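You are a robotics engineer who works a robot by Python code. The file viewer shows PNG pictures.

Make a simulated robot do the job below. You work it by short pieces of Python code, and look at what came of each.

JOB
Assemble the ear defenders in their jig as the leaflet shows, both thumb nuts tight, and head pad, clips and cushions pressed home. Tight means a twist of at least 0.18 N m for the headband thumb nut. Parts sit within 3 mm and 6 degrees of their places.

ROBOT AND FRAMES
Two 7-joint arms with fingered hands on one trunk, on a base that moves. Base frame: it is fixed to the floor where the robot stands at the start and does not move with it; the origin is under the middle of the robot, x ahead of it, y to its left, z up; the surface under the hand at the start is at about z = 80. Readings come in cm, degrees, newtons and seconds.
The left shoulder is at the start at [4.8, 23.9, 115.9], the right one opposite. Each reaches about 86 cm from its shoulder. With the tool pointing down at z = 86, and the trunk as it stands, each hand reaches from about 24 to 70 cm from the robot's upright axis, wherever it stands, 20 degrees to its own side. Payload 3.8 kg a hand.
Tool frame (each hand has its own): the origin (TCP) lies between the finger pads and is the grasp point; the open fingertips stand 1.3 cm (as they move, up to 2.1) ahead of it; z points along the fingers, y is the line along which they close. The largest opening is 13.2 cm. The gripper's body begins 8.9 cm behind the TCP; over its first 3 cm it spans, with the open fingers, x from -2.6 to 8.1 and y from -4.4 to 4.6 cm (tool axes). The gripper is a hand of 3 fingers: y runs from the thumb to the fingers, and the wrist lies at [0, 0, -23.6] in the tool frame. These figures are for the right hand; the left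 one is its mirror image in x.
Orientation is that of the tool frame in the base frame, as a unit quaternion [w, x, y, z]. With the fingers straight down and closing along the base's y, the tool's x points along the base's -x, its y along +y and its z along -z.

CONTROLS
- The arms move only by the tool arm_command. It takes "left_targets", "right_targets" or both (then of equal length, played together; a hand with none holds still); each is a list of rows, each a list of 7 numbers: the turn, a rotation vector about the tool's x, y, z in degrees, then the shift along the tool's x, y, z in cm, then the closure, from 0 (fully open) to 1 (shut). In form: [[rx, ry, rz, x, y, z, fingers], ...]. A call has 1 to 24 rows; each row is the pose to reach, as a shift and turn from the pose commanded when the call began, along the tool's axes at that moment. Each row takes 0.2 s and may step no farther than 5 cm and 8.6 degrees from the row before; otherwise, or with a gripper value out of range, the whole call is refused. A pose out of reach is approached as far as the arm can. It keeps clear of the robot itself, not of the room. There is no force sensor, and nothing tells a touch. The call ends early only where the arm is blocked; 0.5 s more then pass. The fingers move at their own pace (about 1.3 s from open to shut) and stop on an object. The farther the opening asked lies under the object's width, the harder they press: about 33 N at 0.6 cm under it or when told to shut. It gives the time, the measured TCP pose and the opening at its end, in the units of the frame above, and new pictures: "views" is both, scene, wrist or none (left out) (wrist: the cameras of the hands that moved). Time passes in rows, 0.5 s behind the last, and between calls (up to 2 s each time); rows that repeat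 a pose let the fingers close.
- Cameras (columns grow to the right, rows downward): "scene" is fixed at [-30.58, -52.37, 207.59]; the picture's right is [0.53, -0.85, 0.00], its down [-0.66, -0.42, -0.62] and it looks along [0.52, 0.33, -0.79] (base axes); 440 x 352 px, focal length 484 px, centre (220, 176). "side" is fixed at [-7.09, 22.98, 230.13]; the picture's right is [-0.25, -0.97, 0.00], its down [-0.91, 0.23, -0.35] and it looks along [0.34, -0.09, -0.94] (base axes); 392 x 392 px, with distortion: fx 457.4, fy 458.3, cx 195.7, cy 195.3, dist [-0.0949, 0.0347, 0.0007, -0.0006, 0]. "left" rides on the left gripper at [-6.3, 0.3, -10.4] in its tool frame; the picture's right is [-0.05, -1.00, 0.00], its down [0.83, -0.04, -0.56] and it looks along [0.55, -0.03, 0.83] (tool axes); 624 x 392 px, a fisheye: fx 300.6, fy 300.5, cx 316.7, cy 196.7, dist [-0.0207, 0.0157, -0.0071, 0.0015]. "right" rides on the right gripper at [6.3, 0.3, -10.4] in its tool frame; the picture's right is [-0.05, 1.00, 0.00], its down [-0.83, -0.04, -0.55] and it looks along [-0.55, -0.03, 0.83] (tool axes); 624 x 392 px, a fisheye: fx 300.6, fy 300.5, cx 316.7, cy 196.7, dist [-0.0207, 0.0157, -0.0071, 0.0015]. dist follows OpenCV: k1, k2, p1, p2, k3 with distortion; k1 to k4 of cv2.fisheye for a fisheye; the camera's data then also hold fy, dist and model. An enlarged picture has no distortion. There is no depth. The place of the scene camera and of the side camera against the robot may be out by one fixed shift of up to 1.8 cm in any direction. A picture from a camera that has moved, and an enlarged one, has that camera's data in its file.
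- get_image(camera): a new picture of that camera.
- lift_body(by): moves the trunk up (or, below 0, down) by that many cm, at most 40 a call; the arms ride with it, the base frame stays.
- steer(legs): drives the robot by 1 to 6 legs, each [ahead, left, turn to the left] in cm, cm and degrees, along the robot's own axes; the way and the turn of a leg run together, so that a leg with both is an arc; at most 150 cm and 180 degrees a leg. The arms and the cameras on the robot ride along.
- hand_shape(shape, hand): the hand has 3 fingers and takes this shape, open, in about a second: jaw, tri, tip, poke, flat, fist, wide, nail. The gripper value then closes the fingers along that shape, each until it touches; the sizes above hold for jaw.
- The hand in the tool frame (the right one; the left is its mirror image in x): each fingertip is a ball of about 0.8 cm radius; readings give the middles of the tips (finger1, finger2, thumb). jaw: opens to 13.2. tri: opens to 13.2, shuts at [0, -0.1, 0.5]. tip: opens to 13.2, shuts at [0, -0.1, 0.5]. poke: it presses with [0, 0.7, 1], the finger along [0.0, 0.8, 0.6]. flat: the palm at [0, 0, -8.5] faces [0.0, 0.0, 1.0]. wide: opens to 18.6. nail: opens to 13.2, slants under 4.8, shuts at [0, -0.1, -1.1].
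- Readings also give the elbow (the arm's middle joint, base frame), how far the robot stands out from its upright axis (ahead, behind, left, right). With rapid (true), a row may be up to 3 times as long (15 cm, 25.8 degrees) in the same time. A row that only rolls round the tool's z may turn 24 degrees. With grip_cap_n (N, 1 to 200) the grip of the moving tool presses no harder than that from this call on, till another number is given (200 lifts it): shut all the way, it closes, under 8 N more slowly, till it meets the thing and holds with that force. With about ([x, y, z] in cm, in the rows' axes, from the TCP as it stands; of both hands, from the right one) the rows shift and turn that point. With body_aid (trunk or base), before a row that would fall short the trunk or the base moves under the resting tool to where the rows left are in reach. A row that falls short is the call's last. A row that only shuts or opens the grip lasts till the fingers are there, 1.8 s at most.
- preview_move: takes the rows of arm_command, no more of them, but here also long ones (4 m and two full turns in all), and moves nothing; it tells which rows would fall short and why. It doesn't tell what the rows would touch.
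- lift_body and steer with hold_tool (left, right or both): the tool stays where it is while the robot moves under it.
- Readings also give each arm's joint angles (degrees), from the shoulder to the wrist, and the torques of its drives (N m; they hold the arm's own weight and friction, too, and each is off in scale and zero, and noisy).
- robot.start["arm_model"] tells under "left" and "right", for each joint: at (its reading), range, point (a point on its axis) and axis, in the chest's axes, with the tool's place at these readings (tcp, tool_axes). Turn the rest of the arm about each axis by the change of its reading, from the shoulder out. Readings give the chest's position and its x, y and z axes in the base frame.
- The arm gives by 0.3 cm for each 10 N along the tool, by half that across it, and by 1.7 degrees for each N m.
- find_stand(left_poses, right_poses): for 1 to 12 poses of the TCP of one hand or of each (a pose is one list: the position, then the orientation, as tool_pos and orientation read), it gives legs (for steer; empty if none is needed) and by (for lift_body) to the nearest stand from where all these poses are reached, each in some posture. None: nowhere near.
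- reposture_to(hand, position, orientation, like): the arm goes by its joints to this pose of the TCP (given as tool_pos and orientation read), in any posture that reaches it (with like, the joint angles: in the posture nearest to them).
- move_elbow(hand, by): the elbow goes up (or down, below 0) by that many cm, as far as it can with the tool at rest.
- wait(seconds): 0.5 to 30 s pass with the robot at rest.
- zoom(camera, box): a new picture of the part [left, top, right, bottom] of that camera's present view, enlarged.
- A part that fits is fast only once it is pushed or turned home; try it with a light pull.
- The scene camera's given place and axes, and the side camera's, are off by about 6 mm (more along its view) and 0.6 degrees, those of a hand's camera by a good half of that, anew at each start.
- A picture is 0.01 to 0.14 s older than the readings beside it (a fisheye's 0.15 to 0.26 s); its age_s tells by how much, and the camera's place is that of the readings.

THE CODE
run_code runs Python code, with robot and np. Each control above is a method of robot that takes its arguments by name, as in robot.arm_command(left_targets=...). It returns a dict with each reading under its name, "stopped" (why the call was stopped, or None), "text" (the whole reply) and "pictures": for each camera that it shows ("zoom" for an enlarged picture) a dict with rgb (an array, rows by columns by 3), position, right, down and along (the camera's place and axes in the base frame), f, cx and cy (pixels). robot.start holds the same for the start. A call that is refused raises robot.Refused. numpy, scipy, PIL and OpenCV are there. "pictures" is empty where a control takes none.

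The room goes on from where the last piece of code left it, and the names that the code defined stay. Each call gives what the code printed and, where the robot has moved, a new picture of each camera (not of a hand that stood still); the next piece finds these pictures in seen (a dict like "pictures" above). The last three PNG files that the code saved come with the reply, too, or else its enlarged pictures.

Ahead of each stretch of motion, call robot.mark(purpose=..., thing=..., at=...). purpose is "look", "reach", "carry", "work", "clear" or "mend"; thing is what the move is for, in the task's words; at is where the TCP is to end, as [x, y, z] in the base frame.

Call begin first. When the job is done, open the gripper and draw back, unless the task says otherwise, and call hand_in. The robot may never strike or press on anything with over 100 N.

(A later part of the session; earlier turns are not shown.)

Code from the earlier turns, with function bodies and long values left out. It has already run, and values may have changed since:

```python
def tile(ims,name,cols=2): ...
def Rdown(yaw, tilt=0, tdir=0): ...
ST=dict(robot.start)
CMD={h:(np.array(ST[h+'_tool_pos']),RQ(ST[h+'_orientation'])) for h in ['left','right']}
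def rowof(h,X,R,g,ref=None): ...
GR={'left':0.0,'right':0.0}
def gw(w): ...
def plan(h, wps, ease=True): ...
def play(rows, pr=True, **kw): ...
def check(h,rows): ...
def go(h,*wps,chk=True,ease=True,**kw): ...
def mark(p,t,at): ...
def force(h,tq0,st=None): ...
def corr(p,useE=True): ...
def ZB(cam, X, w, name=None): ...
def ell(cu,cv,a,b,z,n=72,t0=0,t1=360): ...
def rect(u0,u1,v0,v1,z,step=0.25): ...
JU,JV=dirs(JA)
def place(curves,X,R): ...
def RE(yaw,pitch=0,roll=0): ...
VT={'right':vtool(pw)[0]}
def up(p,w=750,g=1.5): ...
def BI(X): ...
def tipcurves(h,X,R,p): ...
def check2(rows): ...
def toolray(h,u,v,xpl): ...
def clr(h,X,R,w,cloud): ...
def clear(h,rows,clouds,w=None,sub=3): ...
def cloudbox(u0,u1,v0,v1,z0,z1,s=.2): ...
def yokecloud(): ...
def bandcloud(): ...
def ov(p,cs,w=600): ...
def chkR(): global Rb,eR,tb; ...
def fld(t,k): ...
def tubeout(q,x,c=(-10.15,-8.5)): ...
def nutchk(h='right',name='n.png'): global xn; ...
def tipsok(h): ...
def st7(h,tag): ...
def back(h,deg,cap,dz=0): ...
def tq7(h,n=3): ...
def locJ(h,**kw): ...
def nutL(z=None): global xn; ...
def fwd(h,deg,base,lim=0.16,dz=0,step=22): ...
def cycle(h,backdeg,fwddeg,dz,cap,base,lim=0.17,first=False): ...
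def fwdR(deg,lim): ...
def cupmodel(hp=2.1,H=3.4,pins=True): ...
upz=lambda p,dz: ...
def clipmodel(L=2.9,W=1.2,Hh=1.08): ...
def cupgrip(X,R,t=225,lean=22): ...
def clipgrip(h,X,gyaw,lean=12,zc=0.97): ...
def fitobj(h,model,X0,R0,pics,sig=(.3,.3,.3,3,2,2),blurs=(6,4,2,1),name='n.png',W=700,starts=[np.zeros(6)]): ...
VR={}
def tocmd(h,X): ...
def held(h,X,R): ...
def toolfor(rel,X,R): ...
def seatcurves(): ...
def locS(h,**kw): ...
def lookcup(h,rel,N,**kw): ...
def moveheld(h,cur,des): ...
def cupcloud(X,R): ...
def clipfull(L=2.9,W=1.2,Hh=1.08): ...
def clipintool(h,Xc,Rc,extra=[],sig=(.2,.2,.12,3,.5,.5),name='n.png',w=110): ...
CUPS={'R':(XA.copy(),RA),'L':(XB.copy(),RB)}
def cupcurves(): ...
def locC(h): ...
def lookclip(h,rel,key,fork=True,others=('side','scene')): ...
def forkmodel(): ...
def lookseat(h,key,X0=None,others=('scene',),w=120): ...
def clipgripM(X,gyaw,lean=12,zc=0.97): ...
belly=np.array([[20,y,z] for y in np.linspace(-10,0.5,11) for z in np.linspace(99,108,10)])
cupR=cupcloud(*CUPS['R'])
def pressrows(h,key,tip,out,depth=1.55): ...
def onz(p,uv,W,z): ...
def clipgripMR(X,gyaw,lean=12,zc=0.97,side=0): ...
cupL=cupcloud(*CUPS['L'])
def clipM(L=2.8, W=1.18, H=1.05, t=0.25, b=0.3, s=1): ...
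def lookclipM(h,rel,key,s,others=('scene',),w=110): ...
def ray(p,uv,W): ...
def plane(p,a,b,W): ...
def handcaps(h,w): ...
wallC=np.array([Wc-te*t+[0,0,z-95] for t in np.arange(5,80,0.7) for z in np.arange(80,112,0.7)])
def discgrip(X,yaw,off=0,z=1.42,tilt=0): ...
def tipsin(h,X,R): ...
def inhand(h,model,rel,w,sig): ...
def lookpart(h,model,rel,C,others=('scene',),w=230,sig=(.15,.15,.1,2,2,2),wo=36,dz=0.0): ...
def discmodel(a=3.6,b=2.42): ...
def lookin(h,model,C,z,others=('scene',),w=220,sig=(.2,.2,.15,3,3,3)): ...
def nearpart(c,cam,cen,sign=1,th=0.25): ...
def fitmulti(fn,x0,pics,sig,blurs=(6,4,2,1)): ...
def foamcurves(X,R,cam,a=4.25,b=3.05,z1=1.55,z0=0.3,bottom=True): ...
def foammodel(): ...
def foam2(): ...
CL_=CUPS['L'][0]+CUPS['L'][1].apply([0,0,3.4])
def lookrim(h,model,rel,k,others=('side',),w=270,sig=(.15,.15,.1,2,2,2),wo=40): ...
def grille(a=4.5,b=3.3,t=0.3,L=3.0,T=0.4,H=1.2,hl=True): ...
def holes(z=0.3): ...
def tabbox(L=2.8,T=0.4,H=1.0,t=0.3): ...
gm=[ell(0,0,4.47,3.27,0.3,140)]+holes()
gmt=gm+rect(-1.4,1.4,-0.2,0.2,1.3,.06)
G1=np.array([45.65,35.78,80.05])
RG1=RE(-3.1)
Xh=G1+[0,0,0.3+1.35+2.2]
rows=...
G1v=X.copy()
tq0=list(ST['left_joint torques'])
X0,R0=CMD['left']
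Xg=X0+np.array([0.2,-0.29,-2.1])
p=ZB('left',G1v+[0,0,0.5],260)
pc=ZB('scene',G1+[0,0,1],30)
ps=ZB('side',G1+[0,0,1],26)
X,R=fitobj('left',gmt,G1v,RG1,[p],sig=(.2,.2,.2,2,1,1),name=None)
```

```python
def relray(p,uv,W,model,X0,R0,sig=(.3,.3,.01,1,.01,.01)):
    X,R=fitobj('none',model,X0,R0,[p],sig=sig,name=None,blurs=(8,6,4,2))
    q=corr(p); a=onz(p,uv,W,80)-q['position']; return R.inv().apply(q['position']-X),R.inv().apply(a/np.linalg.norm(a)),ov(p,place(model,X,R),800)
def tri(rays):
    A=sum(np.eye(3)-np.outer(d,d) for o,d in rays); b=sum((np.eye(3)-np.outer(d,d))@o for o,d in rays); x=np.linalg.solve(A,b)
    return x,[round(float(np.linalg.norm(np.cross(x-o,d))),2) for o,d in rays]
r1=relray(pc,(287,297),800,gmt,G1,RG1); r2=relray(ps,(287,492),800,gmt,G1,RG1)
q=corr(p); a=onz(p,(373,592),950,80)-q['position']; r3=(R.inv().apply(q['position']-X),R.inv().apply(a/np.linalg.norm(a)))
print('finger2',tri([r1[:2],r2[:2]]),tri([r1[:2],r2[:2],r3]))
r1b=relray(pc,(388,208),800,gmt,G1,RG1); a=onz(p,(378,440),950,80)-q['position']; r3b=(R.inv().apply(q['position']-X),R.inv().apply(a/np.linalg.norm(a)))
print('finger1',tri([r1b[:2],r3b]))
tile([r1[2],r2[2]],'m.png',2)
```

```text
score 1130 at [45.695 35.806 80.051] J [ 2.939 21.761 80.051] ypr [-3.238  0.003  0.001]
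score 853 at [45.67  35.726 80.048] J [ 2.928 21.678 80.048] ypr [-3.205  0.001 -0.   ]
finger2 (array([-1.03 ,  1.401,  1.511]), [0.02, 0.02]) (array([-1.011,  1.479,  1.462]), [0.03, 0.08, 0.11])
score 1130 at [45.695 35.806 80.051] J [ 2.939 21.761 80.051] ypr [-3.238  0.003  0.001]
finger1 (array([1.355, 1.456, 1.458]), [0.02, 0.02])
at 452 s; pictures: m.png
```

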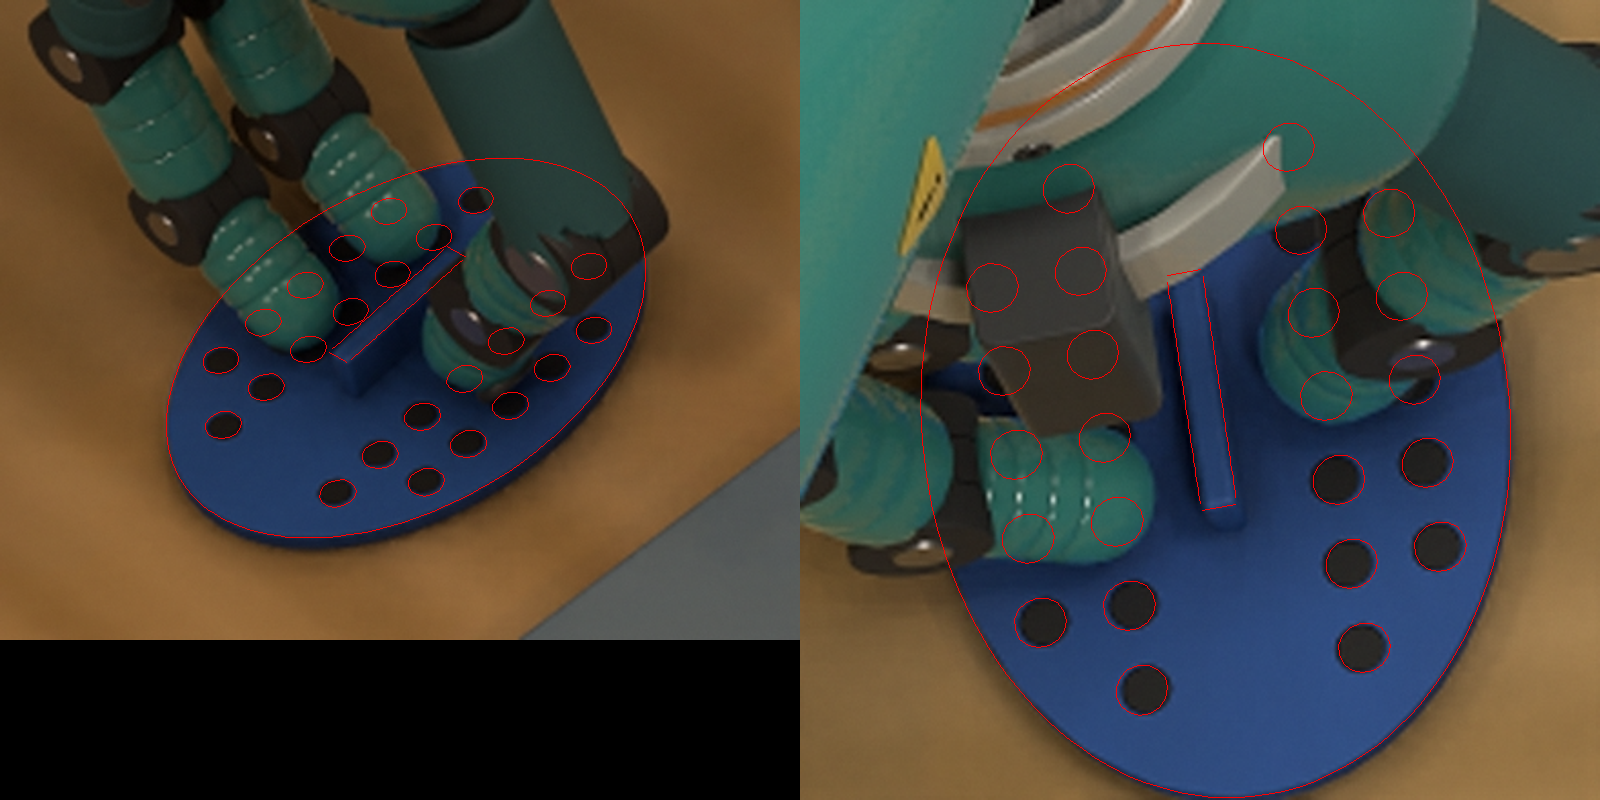

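```python
X0,R0=CMD['left']; tq0=list(ST['left_joint torques'])
Xg=X0+np.array([-0.14,-0.02,-0.33]); g=GR['left']
r=play({'left':[(Xg,R0,g),(Xg,R0,g),(Xg,R0,1.0),(Xg,R0,1.0),(Xg,R0,1.0)]},grip_cap_n=10)
print('force',force('left',tq0))
p=ZB('left',G1v+[0,0,0.5],260); pc=ZB('scene',G1+[0,0,1],30); ps=ZB('side',G1+[0,0,1],26)
X,R=fitobj('left',gmt,G1v,RG1,[p],sig=(.2,.2,.2,2,1,1),name=None); tipsin('left',X,R)
tile([ov(p,place(gmt,X,R)+tipcurves('left',VT['left'],VR['left'],p),950),up(p,950)],'m.png',2)
tile([up(ps,800),up(pc,800)],'n.png',2)
```

```text
t=453.2 left at [45.74 35.46 81.77] d=[ 0.03 -0.01  0.3 ] dR=[ 0.112 -0.117  0.15 ] w=0.36 elbow=[19.33, 48.62, 111.8] v=30.0
   q=[54.8, 80.2, -49.5, 99.7, -97.3, 78.4, -60.7] tq=[7.81, 8.57, 4.67, 0.39, 0.29, -0.06, -0.18]
   tips=[[-1.19, 1.06, 0.47], [1.18, 1.0, 0.54], [0.07, -0.78, 0.29]]
force [0.664 0.612 3.229 0.128 0.029 0.044]
score 917 at [45.639 35.504 80.04 ] J [ 2.934 21.453 80.04 ] ypr [-2.963  1.176  0.244]
  in tool [0.209 0.167 1.913] tool vs cmd [ 0.124 -0.145  0.483]
  tips [array([1.36, 0.9 , 1.47]), array([-1.  ,  0.83,  1.35]), array([ 0.1 , -0.94,  1.63])]
at 453 s; pictures: scene, left, side, m.png, n.png
```

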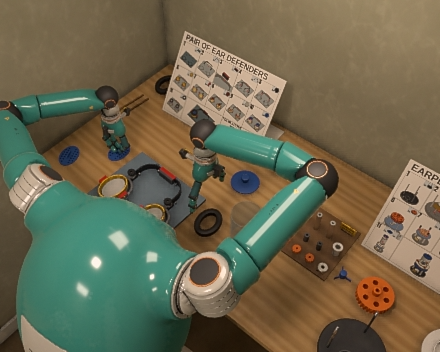

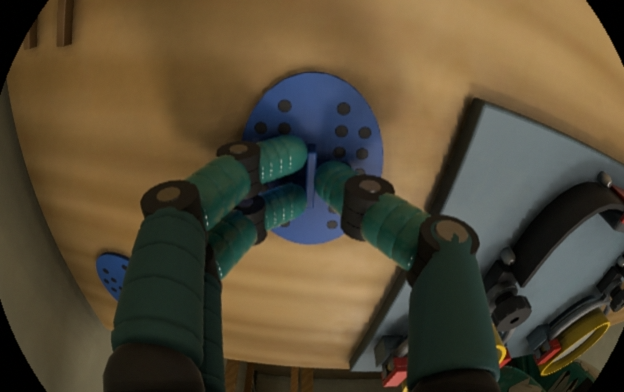

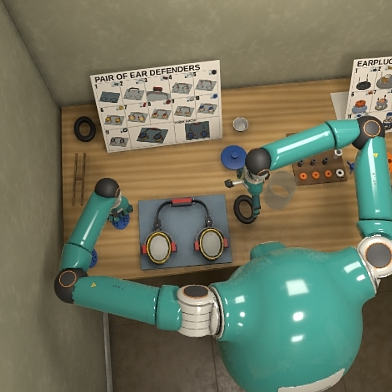

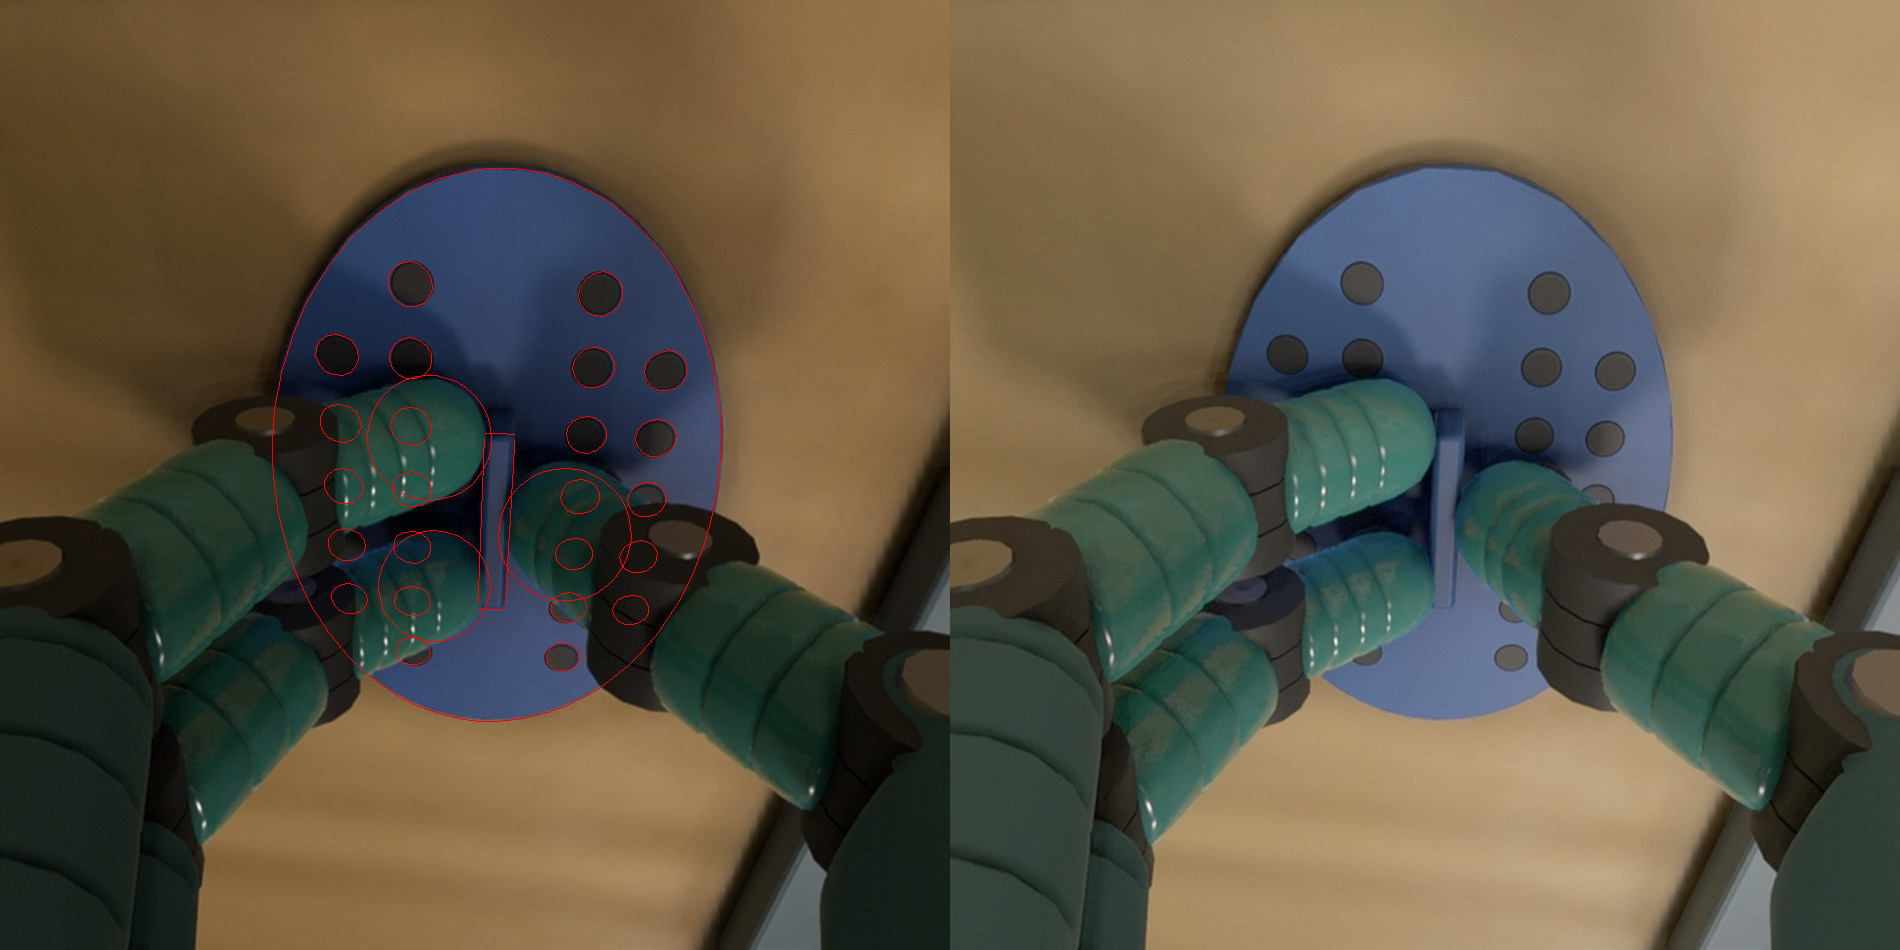

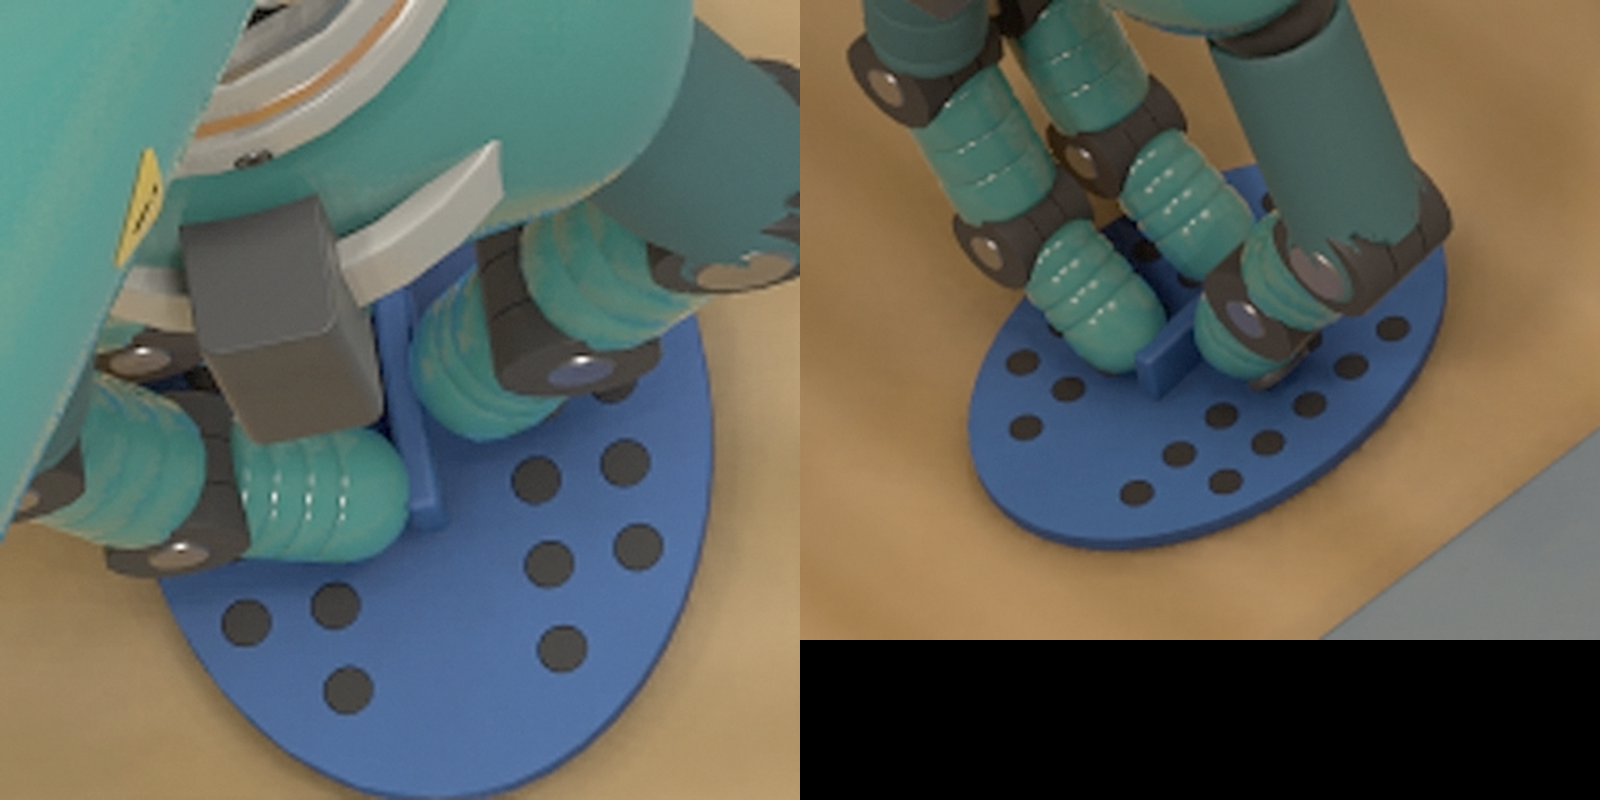

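```python
X0,R0=CMD['left']
mark('carry','first grille into the left cup',CL_+[0,0,0.8])
rel=held('left',X,R)
r=play({'left':[(X0+[0,0,0.6],R0,1.0),(X0+[0,0,1.6],R0,1.0),(X0+[-0.1,0,2.8],R0,1.0)]})
rel,im=inhand('left',gmt,rel,260,(.2,.2,.2,3,4,4))
pc=ZB('scene',G1+[0,0,3],36); ps=ZB('side',G1+[0,0,3],30)
tile([im,up(pc,800)],'m.png',2)
print(rel[0],(VR['left']*rel[1]).as_euler('ZYX',degrees=True))
```

```text
t=454.2 left at [45.57 35.32 84.25] d=[-0.04 -0.15 -0.02] dR=[ 0.112 -0.117  0.15 ] w=0.29 elbow=[19.57, 48.65, 112.85] v=30.0
   q=[56.1, 82.2, -48.2, 101.5, -95.1, 80.6, -60.3] tq=[9.36, 10.91, 7.2, 0.5, 0.11, -0.01, -0.09]
   tips=[[-1.19, 0.9, 0.45], [1.23, 0.89, 0.56], [-0.02, -0.81, 0.34]]
score 812 at [45.536 35.347 82.42 ] J [ 2.859 21.281 82.42 ] ypr [-2.476  0.37   0.584]
  in tool [0.182 0.077 1.845] tool vs cmd [ 0.1   -0.208 -0.005]
  tips [array([1.36, 0.83, 1.4 ]), array([-1.06,  0.83,  1.27]), array([ 0.19, -0.87,  1.52])]
[0.182 0.077 1.845] [-2.476  0.37   0.584]
at 454 s; pictures: scene, left, side, m.png
```

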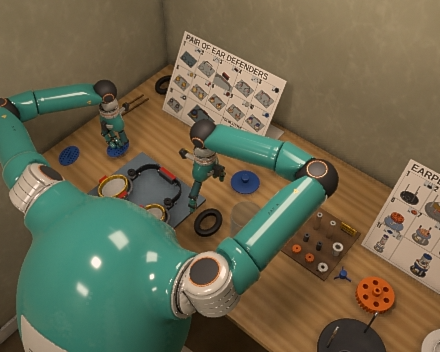

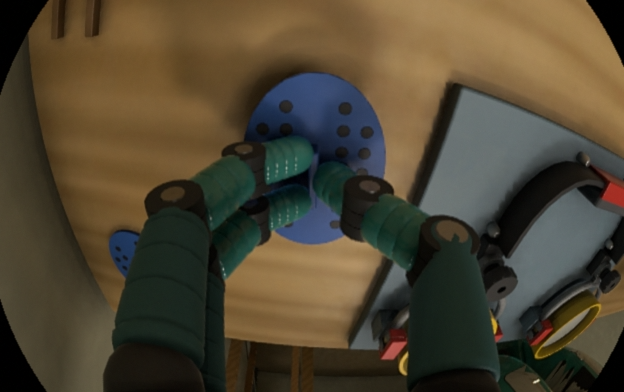

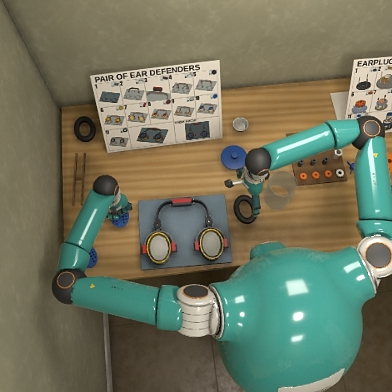

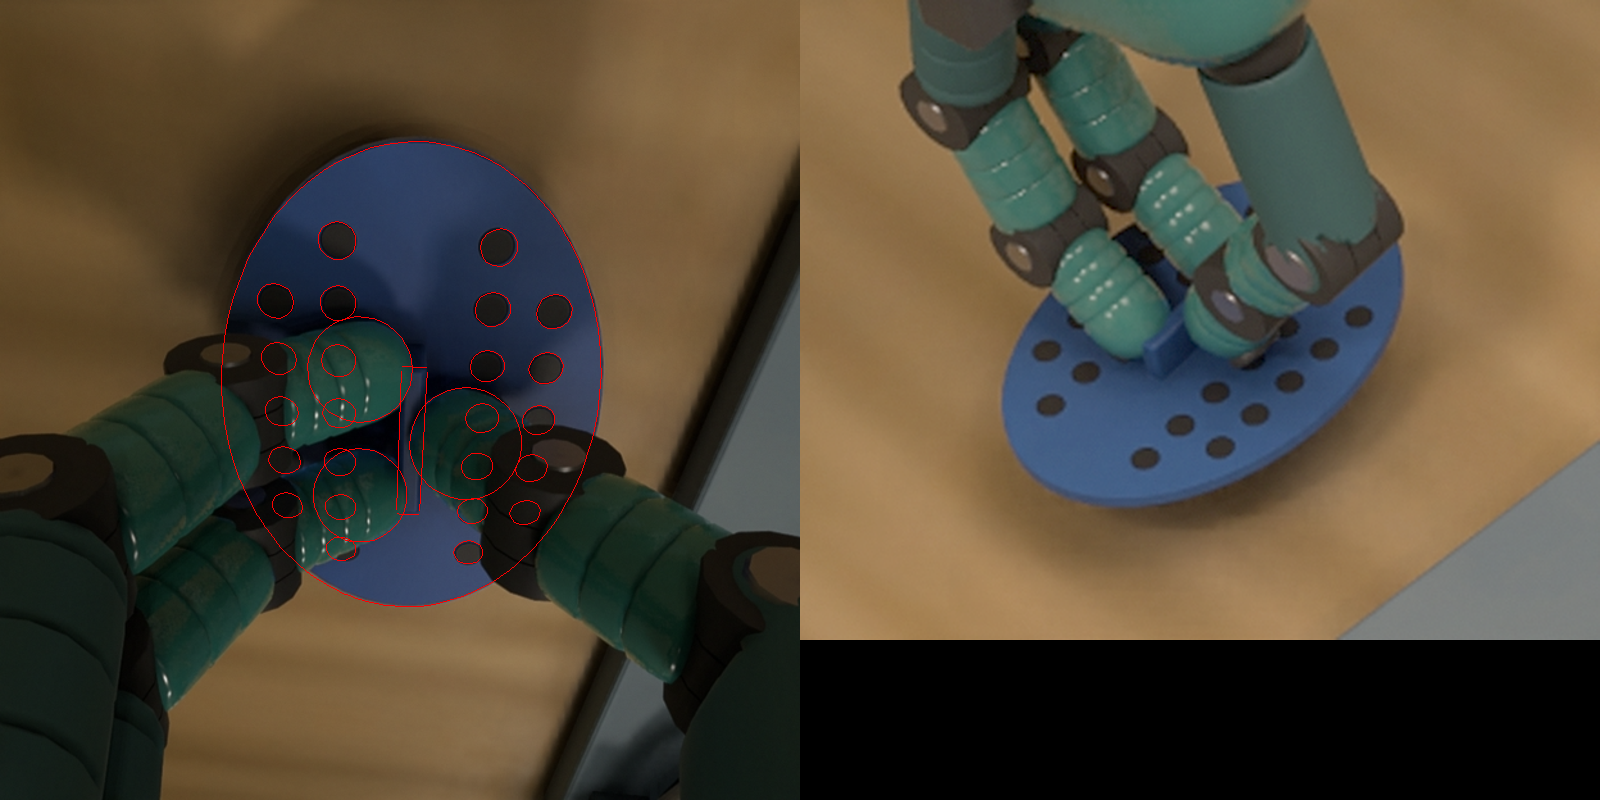

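```python
print(CUPS['L'][0],CUPS['L'][1].as_euler('ZYX',degrees=True),CUPS['R'][1].as_euler('ZYX',degrees=True),CL_)
yawL=CUPS['L'][1].as_euler('ZYX',degrees=True)[0]
Xt,Rt=toolfor(rel,CL_+[0,0,0.55],RE(yawL,0.4,0.5)); Xt=Xt+[0,0.05,0]
X0,R0=CMD['left']
rows=plan('left',[(X0+[-1.8,-0.6,4.6],None,None,3.0,2.5),(Xt+[1.0,0.7,1.4],Rt,None,3.6,1.2),(Xt,Rt,None,2.0)])
print(Xt,Rt.as_euler('ZYX',degrees=True))
for r_ in rows: print(np.round(r_[0],1))
if check('left',rows):
    r=play({'left':rows})
    X,R=lookrim('left',gmt,rel,'L',others=('scene','side'))
```

```text
[30.686 25.072 81.5  ] [-9.732 -0.081  0.306] [-9.15  -0.982  0.326] [30.678 25.055 84.9  ]
[30.841 25.002 87.296] [ 170.013    0.107 -179.885]
[45.  35.3 85.8]
[43.7 34.7 88.1]
[41.2 32.9 88.8]
[38.5 30.8 88.8]
[35.9 28.8 88.8]
[33.3 26.8 88.7]
[31.3 25.4 88. ]
[30.8 25.  87.3]
8 rows; every row is in reach
t=456.6 left at [30.7  25.11 87.21] d=[-0.141  0.108 -0.086] dR=[-0.117 -0.123  0.118] w=0.29 elbow=[15.5, 50.2, 116.86] v=30.9
   q=[51.8, 92.3, -46.3, 140.7, -96.8, 78.7, -35.8] tq=[6.9, 8.43, 5.12, 0.04, 0.1, 0.06, -0.11]
   tips=[[-1.19, 0.9, 0.45], [1.23, 0.89, 0.56], [-0.02, -0.81, 0.34]]
cam fit [-0.076  0.253  0.116  0.45   0.173  0.177] score 6754 tool [30.664 25.204 87.289] vs cmd [-0.178  0.202 -0.006] [-0.494 -0.42  -0.068]
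score 810 at [30.525 25.287 85.464] J [-10.253   8.847  85.464] ypr [-9.532  0.225  0.345]
  in tool [0.17  0.074 1.823] tool vs cmd [-0.178  0.202 -0.006]
off cup [-0.19   0.203  0.564] ypr in cup [0.198 0.306 0.039]
tips J-cup [array([1.16, 1.03, 1.94]), array([-1.26,  1.04,  1.81]), array([-0.02, -0.67,  2.06])]
at 457 s; pictures: scene, left, side, m.png
```

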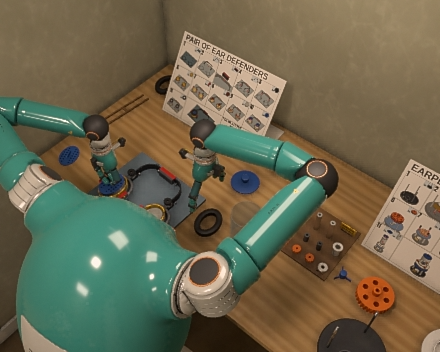

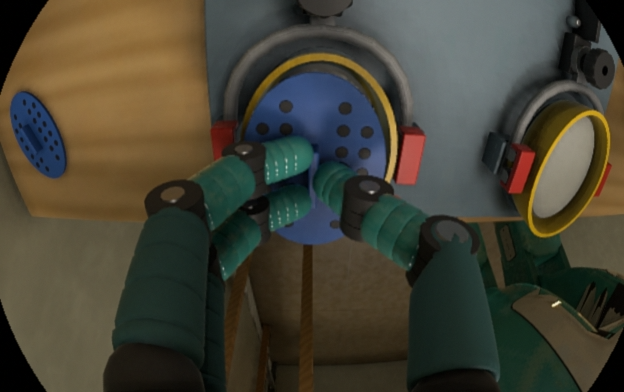

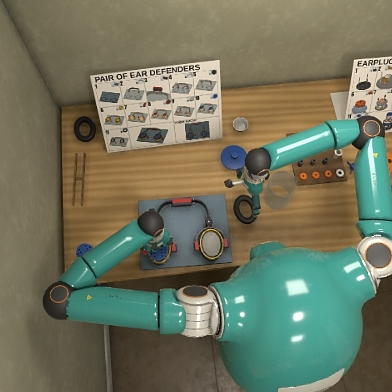

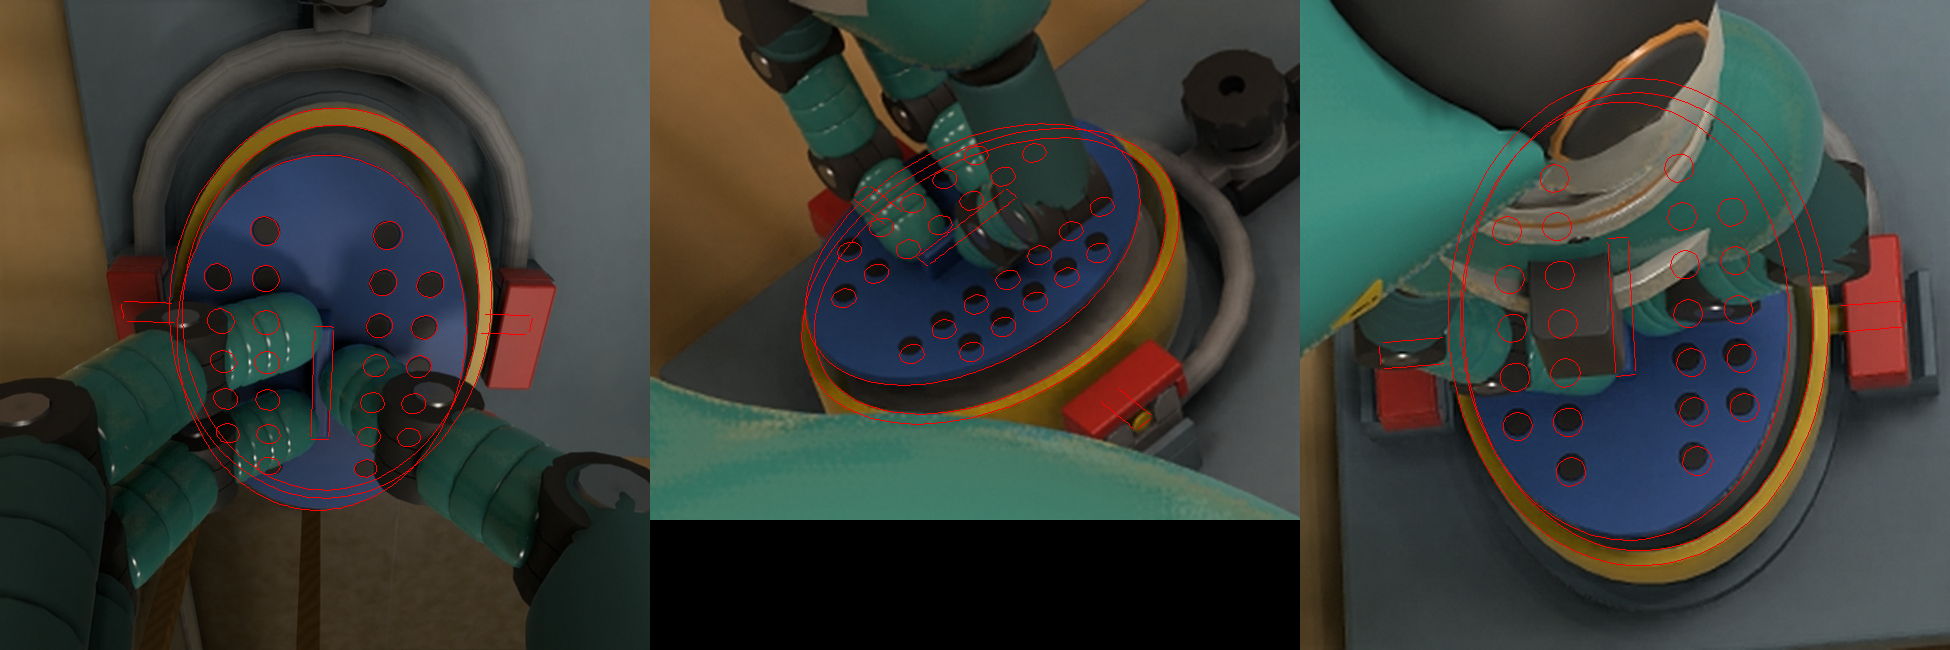

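```python
rel=held('left',X,R); X0,R0=CMD['left']; tq0=list(ST['left_joint torques'])
d=0.13*JU-0.13*JV
r=play({'left':[(X0+d+[0,0,-0.2],R0,1.0),(X0+d+[0,0,-0.48],R0,1.0)]})
print(force('left',tq0))
X,R=lookrim('left',gmt,rel,'L',others=('scene','side'))
```

```text
t=457.2 left at [30.84 24.98 86.9 ] d=[-0.108  0.128  0.084] dR=[-0.107 -0.009  0.117] w=0.29 elbow=[15.37, 50.03, 116.64] v=30.7
   q=[51.7, 91.4, -46.7, 140.5, -97.5, 79.0, -35.5] tq=[5.89, 9.24, 5.26, 0.68, 0.0, -0.1, -0.17]
   tips=[[-1.19, 0.9, 0.45], [1.23, 0.89, 0.56], [-0.02, -0.81, 0.34]]
[ 0.457 -0.322  1.209  0.137  0.213  0.058]
cam fit [ 0.028  0.197  0.074  0.418  0.074 -0.073] score 6561 tool [30.819 24.945 87.072] vs cmd [-0.129  0.093  0.256] [-0.306 -0.37   0.136]
score 827 at [30.655 25.031 85.208] J [-10.081   8.616  85.208] ypr [-9.242  0.487  0.246]
  in tool [0.192 0.068 1.861] tool vs cmd [-0.129  0.093  0.256]
off cup [-0.018 -0.028  0.308] ypr in cup [ 0.487  0.57  -0.06 ]
tips J-cup [array([1.35, 0.81, 1.73]), array([-1.06,  0.81,  1.6 ]), array([ 0.18, -0.9 ,  1.84])]
at 457 s; pictures: scene, left, side, m.png
```

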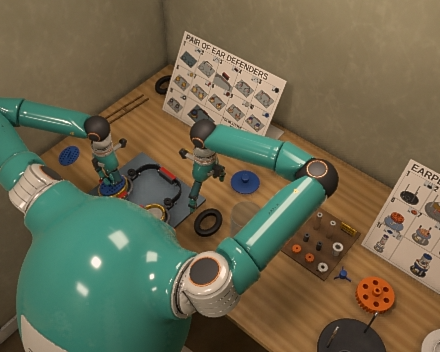

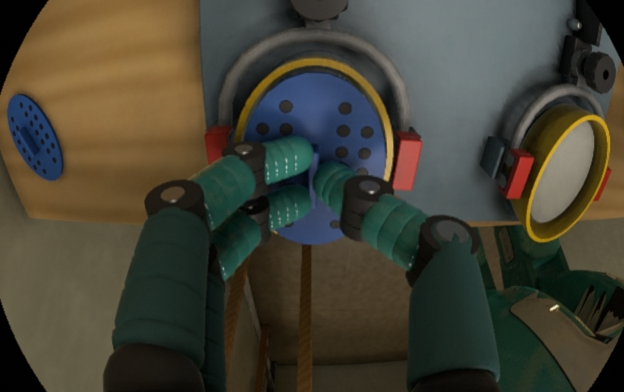

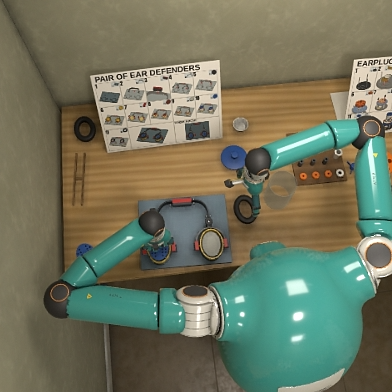

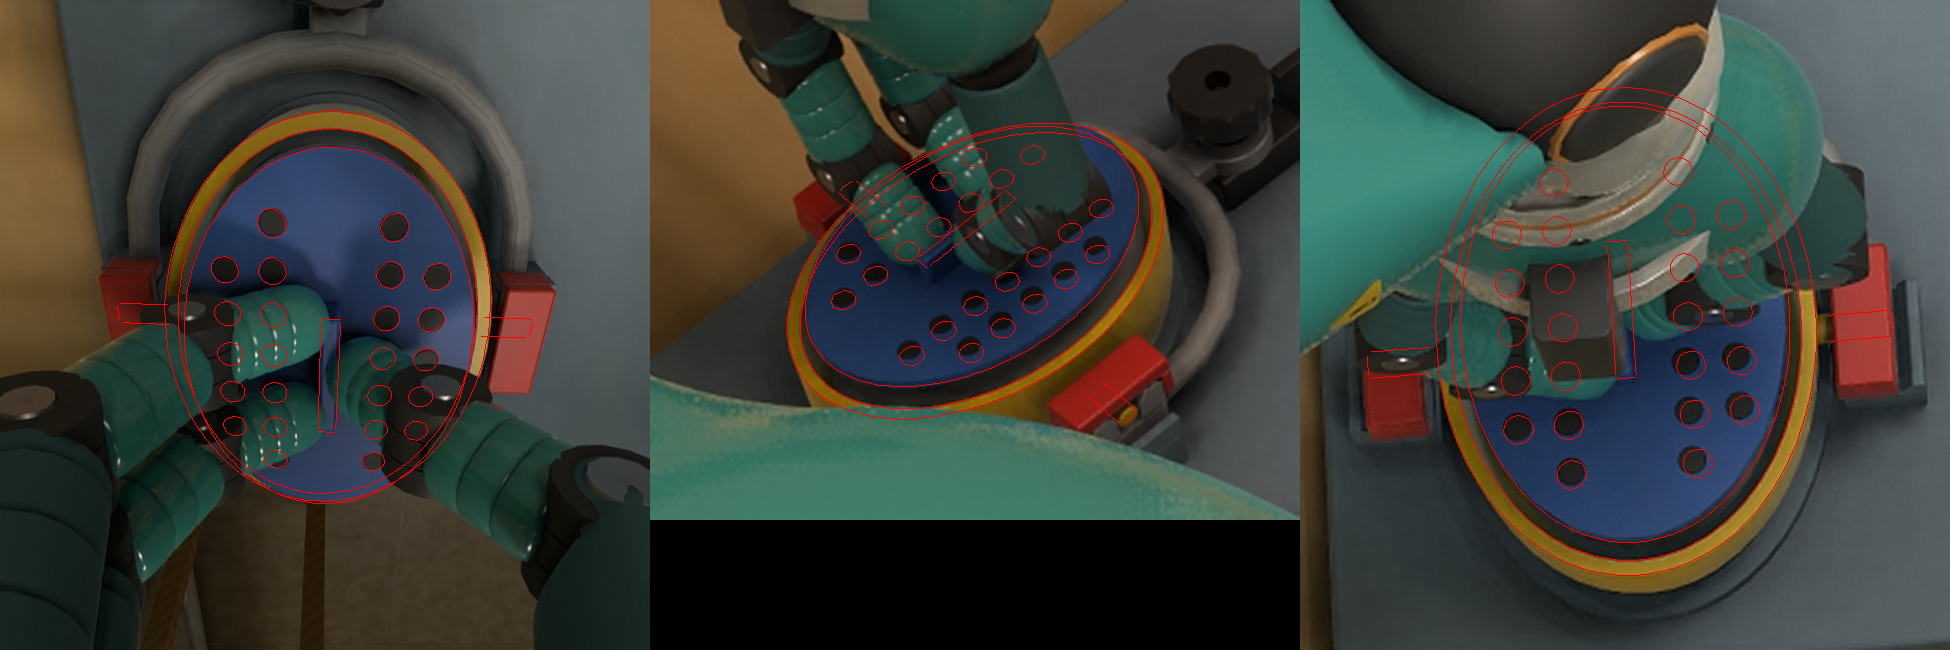

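```python
rel=held('left',X,R); X0,R0=CMD['left']; tq0=list(ST['left_joint torques'])
r=play({'left':[(X0+[0,0,-0.45],R0,1.0),(X0+[0,0,-0.95],R0,1.0),(X0+[0,0,-1.35],R0,1.0)]})
print(force('left',tq0))
X,R=lookrim('left',gmt,rel,'L',others=('scene','side'))
```

```text
t=458.2 left at [30.93 24.79 85.64] d=[-0.018 -0.062  0.174] dR=[ 0.007 -0.019  0.117] w=0.29 elbow=[15.59, 49.82, 115.36] v=30.5
   q=[50.5, 90.1, -47.8, 139.9, -100.1, 78.5, -35.3] tq=[6.39, 8.39, 5.07, 0.61, -0.07, -0.05, -0.11]
   tips=[[-1.19, 0.9, 0.45], [1.23, 0.89, 0.56], [-0.02, -0.81, 0.34]]
[-0.444  0.666  0.429 -0.184 -0.042 -0.051]
cam fit [-0.138  0.192  0.161 -0.026  0.259  0.017] score 5634 tool [30.767 25.028 85.692] vs cmd [-0.181  0.176  0.226] [-0.353  0.054  0.203]
score 827 at [30.593 25.117 83.84 ] J [-10.157   8.691  83.84 ] ypr [-9.425  0.973  0.384]
  in tool [0.19  0.073 1.851] tool vs cmd [-0.181  0.176  0.226]
off cup [-0.094  0.046 -1.06 ] ypr in cup [0.302 1.055 0.079]
tips J-cup [array([1.29, 0.88, 0.34]), array([-1.13,  0.88,  0.22]), array([ 0.11, -0.82,  0.46])]
at 458 s; pictures: scene, left, side, m.png
```

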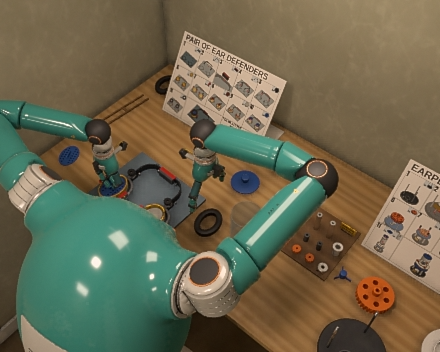

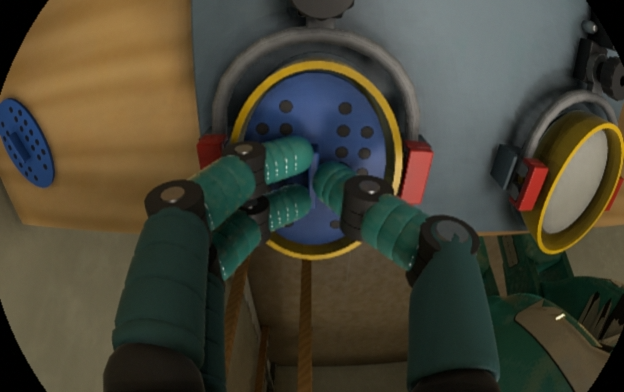

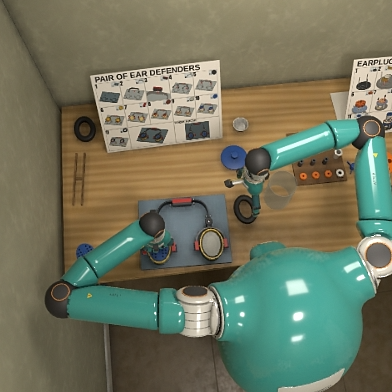

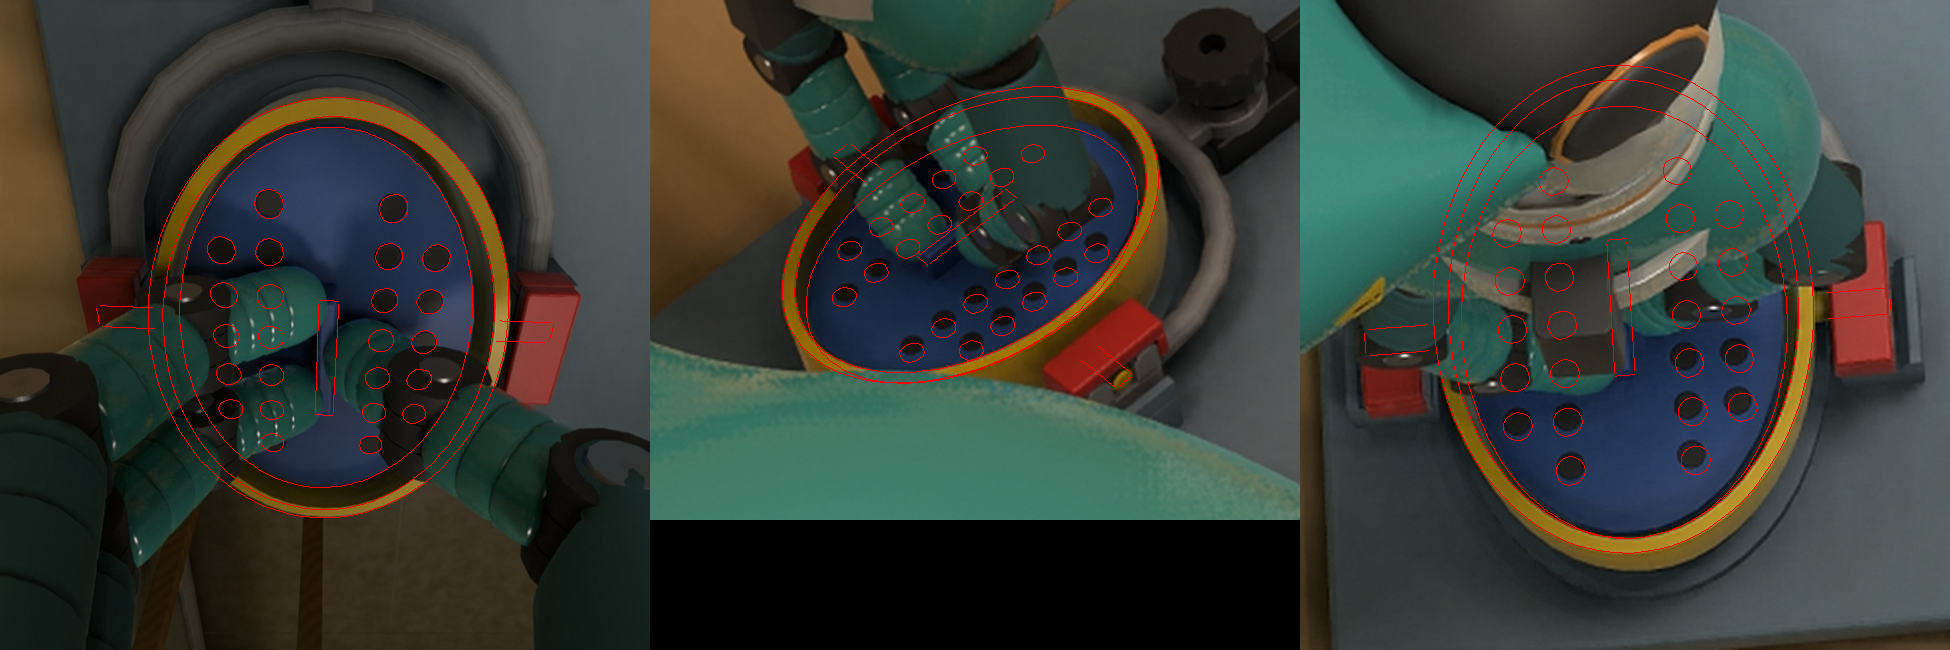

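```python
G2=np.array([35.09,49.12,80.05]); RG2=RE(18)
X0,R0=CMD['left']
pre=[(X0+[0,0,-0.15],R0,1.0),(X0+[0,0,-0.15],R0,gw(1.6)),(X0+[0,0,-0.15],R0,gw(1.6))]
sv=(CMD['left'],GR['left']); CMD['left']=(pre[-1][0],R0); GR['left']=gw(1.6)
Xh=G2+[0.1,-0.1,3.4]
rows=plan('left',[(X0+[0.2,0.6,3.6],None,None,3.0,2),([34.5,45.5,87.6],Rdown(16),None,4.4,3),(Xh,Rdown(18),None,3.0)])
CMD['left'],GR['left']=sv; rows=pre+rows
r=robot.preview_move(left_targets=[rowof('left',*x) for x in rows]); print(r['text']); print(r.keys())
clear('left',rows,{'cupL':cupL,'wall':wallC},w=1.6)
for r_ in rows: print(np.round(r_[0],1))
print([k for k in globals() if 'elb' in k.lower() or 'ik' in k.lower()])
```

```text
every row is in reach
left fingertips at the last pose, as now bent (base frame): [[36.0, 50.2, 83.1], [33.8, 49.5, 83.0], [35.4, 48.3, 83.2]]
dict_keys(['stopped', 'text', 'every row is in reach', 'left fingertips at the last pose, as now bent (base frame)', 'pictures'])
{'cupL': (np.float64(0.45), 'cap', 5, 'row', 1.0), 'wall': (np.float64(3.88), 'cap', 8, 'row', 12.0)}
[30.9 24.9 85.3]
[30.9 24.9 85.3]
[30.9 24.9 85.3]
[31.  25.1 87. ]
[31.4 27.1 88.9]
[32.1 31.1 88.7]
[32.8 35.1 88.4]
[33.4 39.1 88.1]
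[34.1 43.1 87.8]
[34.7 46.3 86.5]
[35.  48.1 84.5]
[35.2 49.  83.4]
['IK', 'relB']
at 458 s; pictures: scene, side
```

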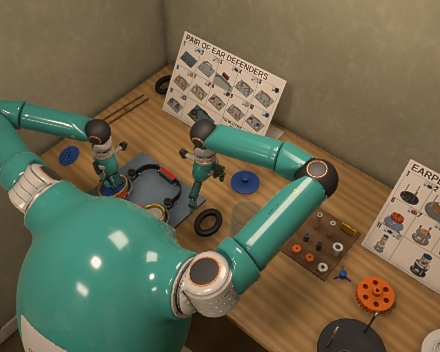

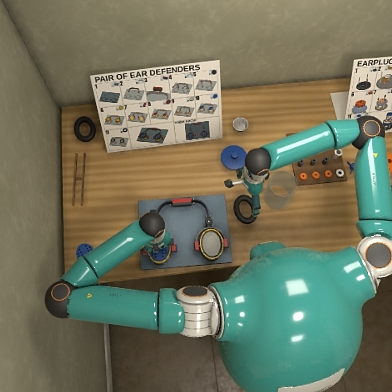

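```python
mark('clear','first grille, set in the left cup',rows[4][0])
r=play({'left':rows[:3]},pr=False)
mark('reach','second grille (by its tab)',G2+[0,0,1.7])
r=play({'left':rows[3:]})
p=ZB('left',G2+[0,0,0.5],240); ps=ZB('side',CL_,40); pc=ZB('scene',CL_,44)
X,R=fitobj('left',gmt,G2,RG2,[p],sig=(.3,.3,.2,3,1,1),name=None); tipsin('left',X,R)
tile([ov(p,place(gmt,X,R)+tipcurves('left',VT['left'],VR['left'],p),950),up(p,950)],'m.png',2)
tile([up(ps,800),up(pc,800)],'n.png',2)
```

```text
t=462.2 left at [35.09 48.91 83.61] d=[-0.1  -0.11  0.16] dR=[-0.131  0.095 -0.055] w=1.65 elbow=[9.53, 50.12, 123.02] v=29.8
   q=[37.2, 107.8, -51.8, 103.9, -78.2, 57.1, -62.2] tq=[4.85, 13.98, 5.9, -1.07, -0.02, -0.11, -0.13]
   tips=[[-1.21, 1.68, 0.47], [1.19, 1.57, 0.58], [-0.02, -1.64, 0.37]]
score 1127 at [35.155 48.962 79.945] J [-9.658 32.964 79.945] ypr [16.749  1.445  0.711]
  in tool [-0.109  0.078  3.782] tool vs cmd [-0.111 -0.148  0.277]
  tips [array([1.  , 1.68, 3.31]), array([-1.4 ,  1.52,  3.15]), array([-0.13, -1.66,  3.44])]
at 462 s; pictures: scene, left, side, m.png, n.png
```

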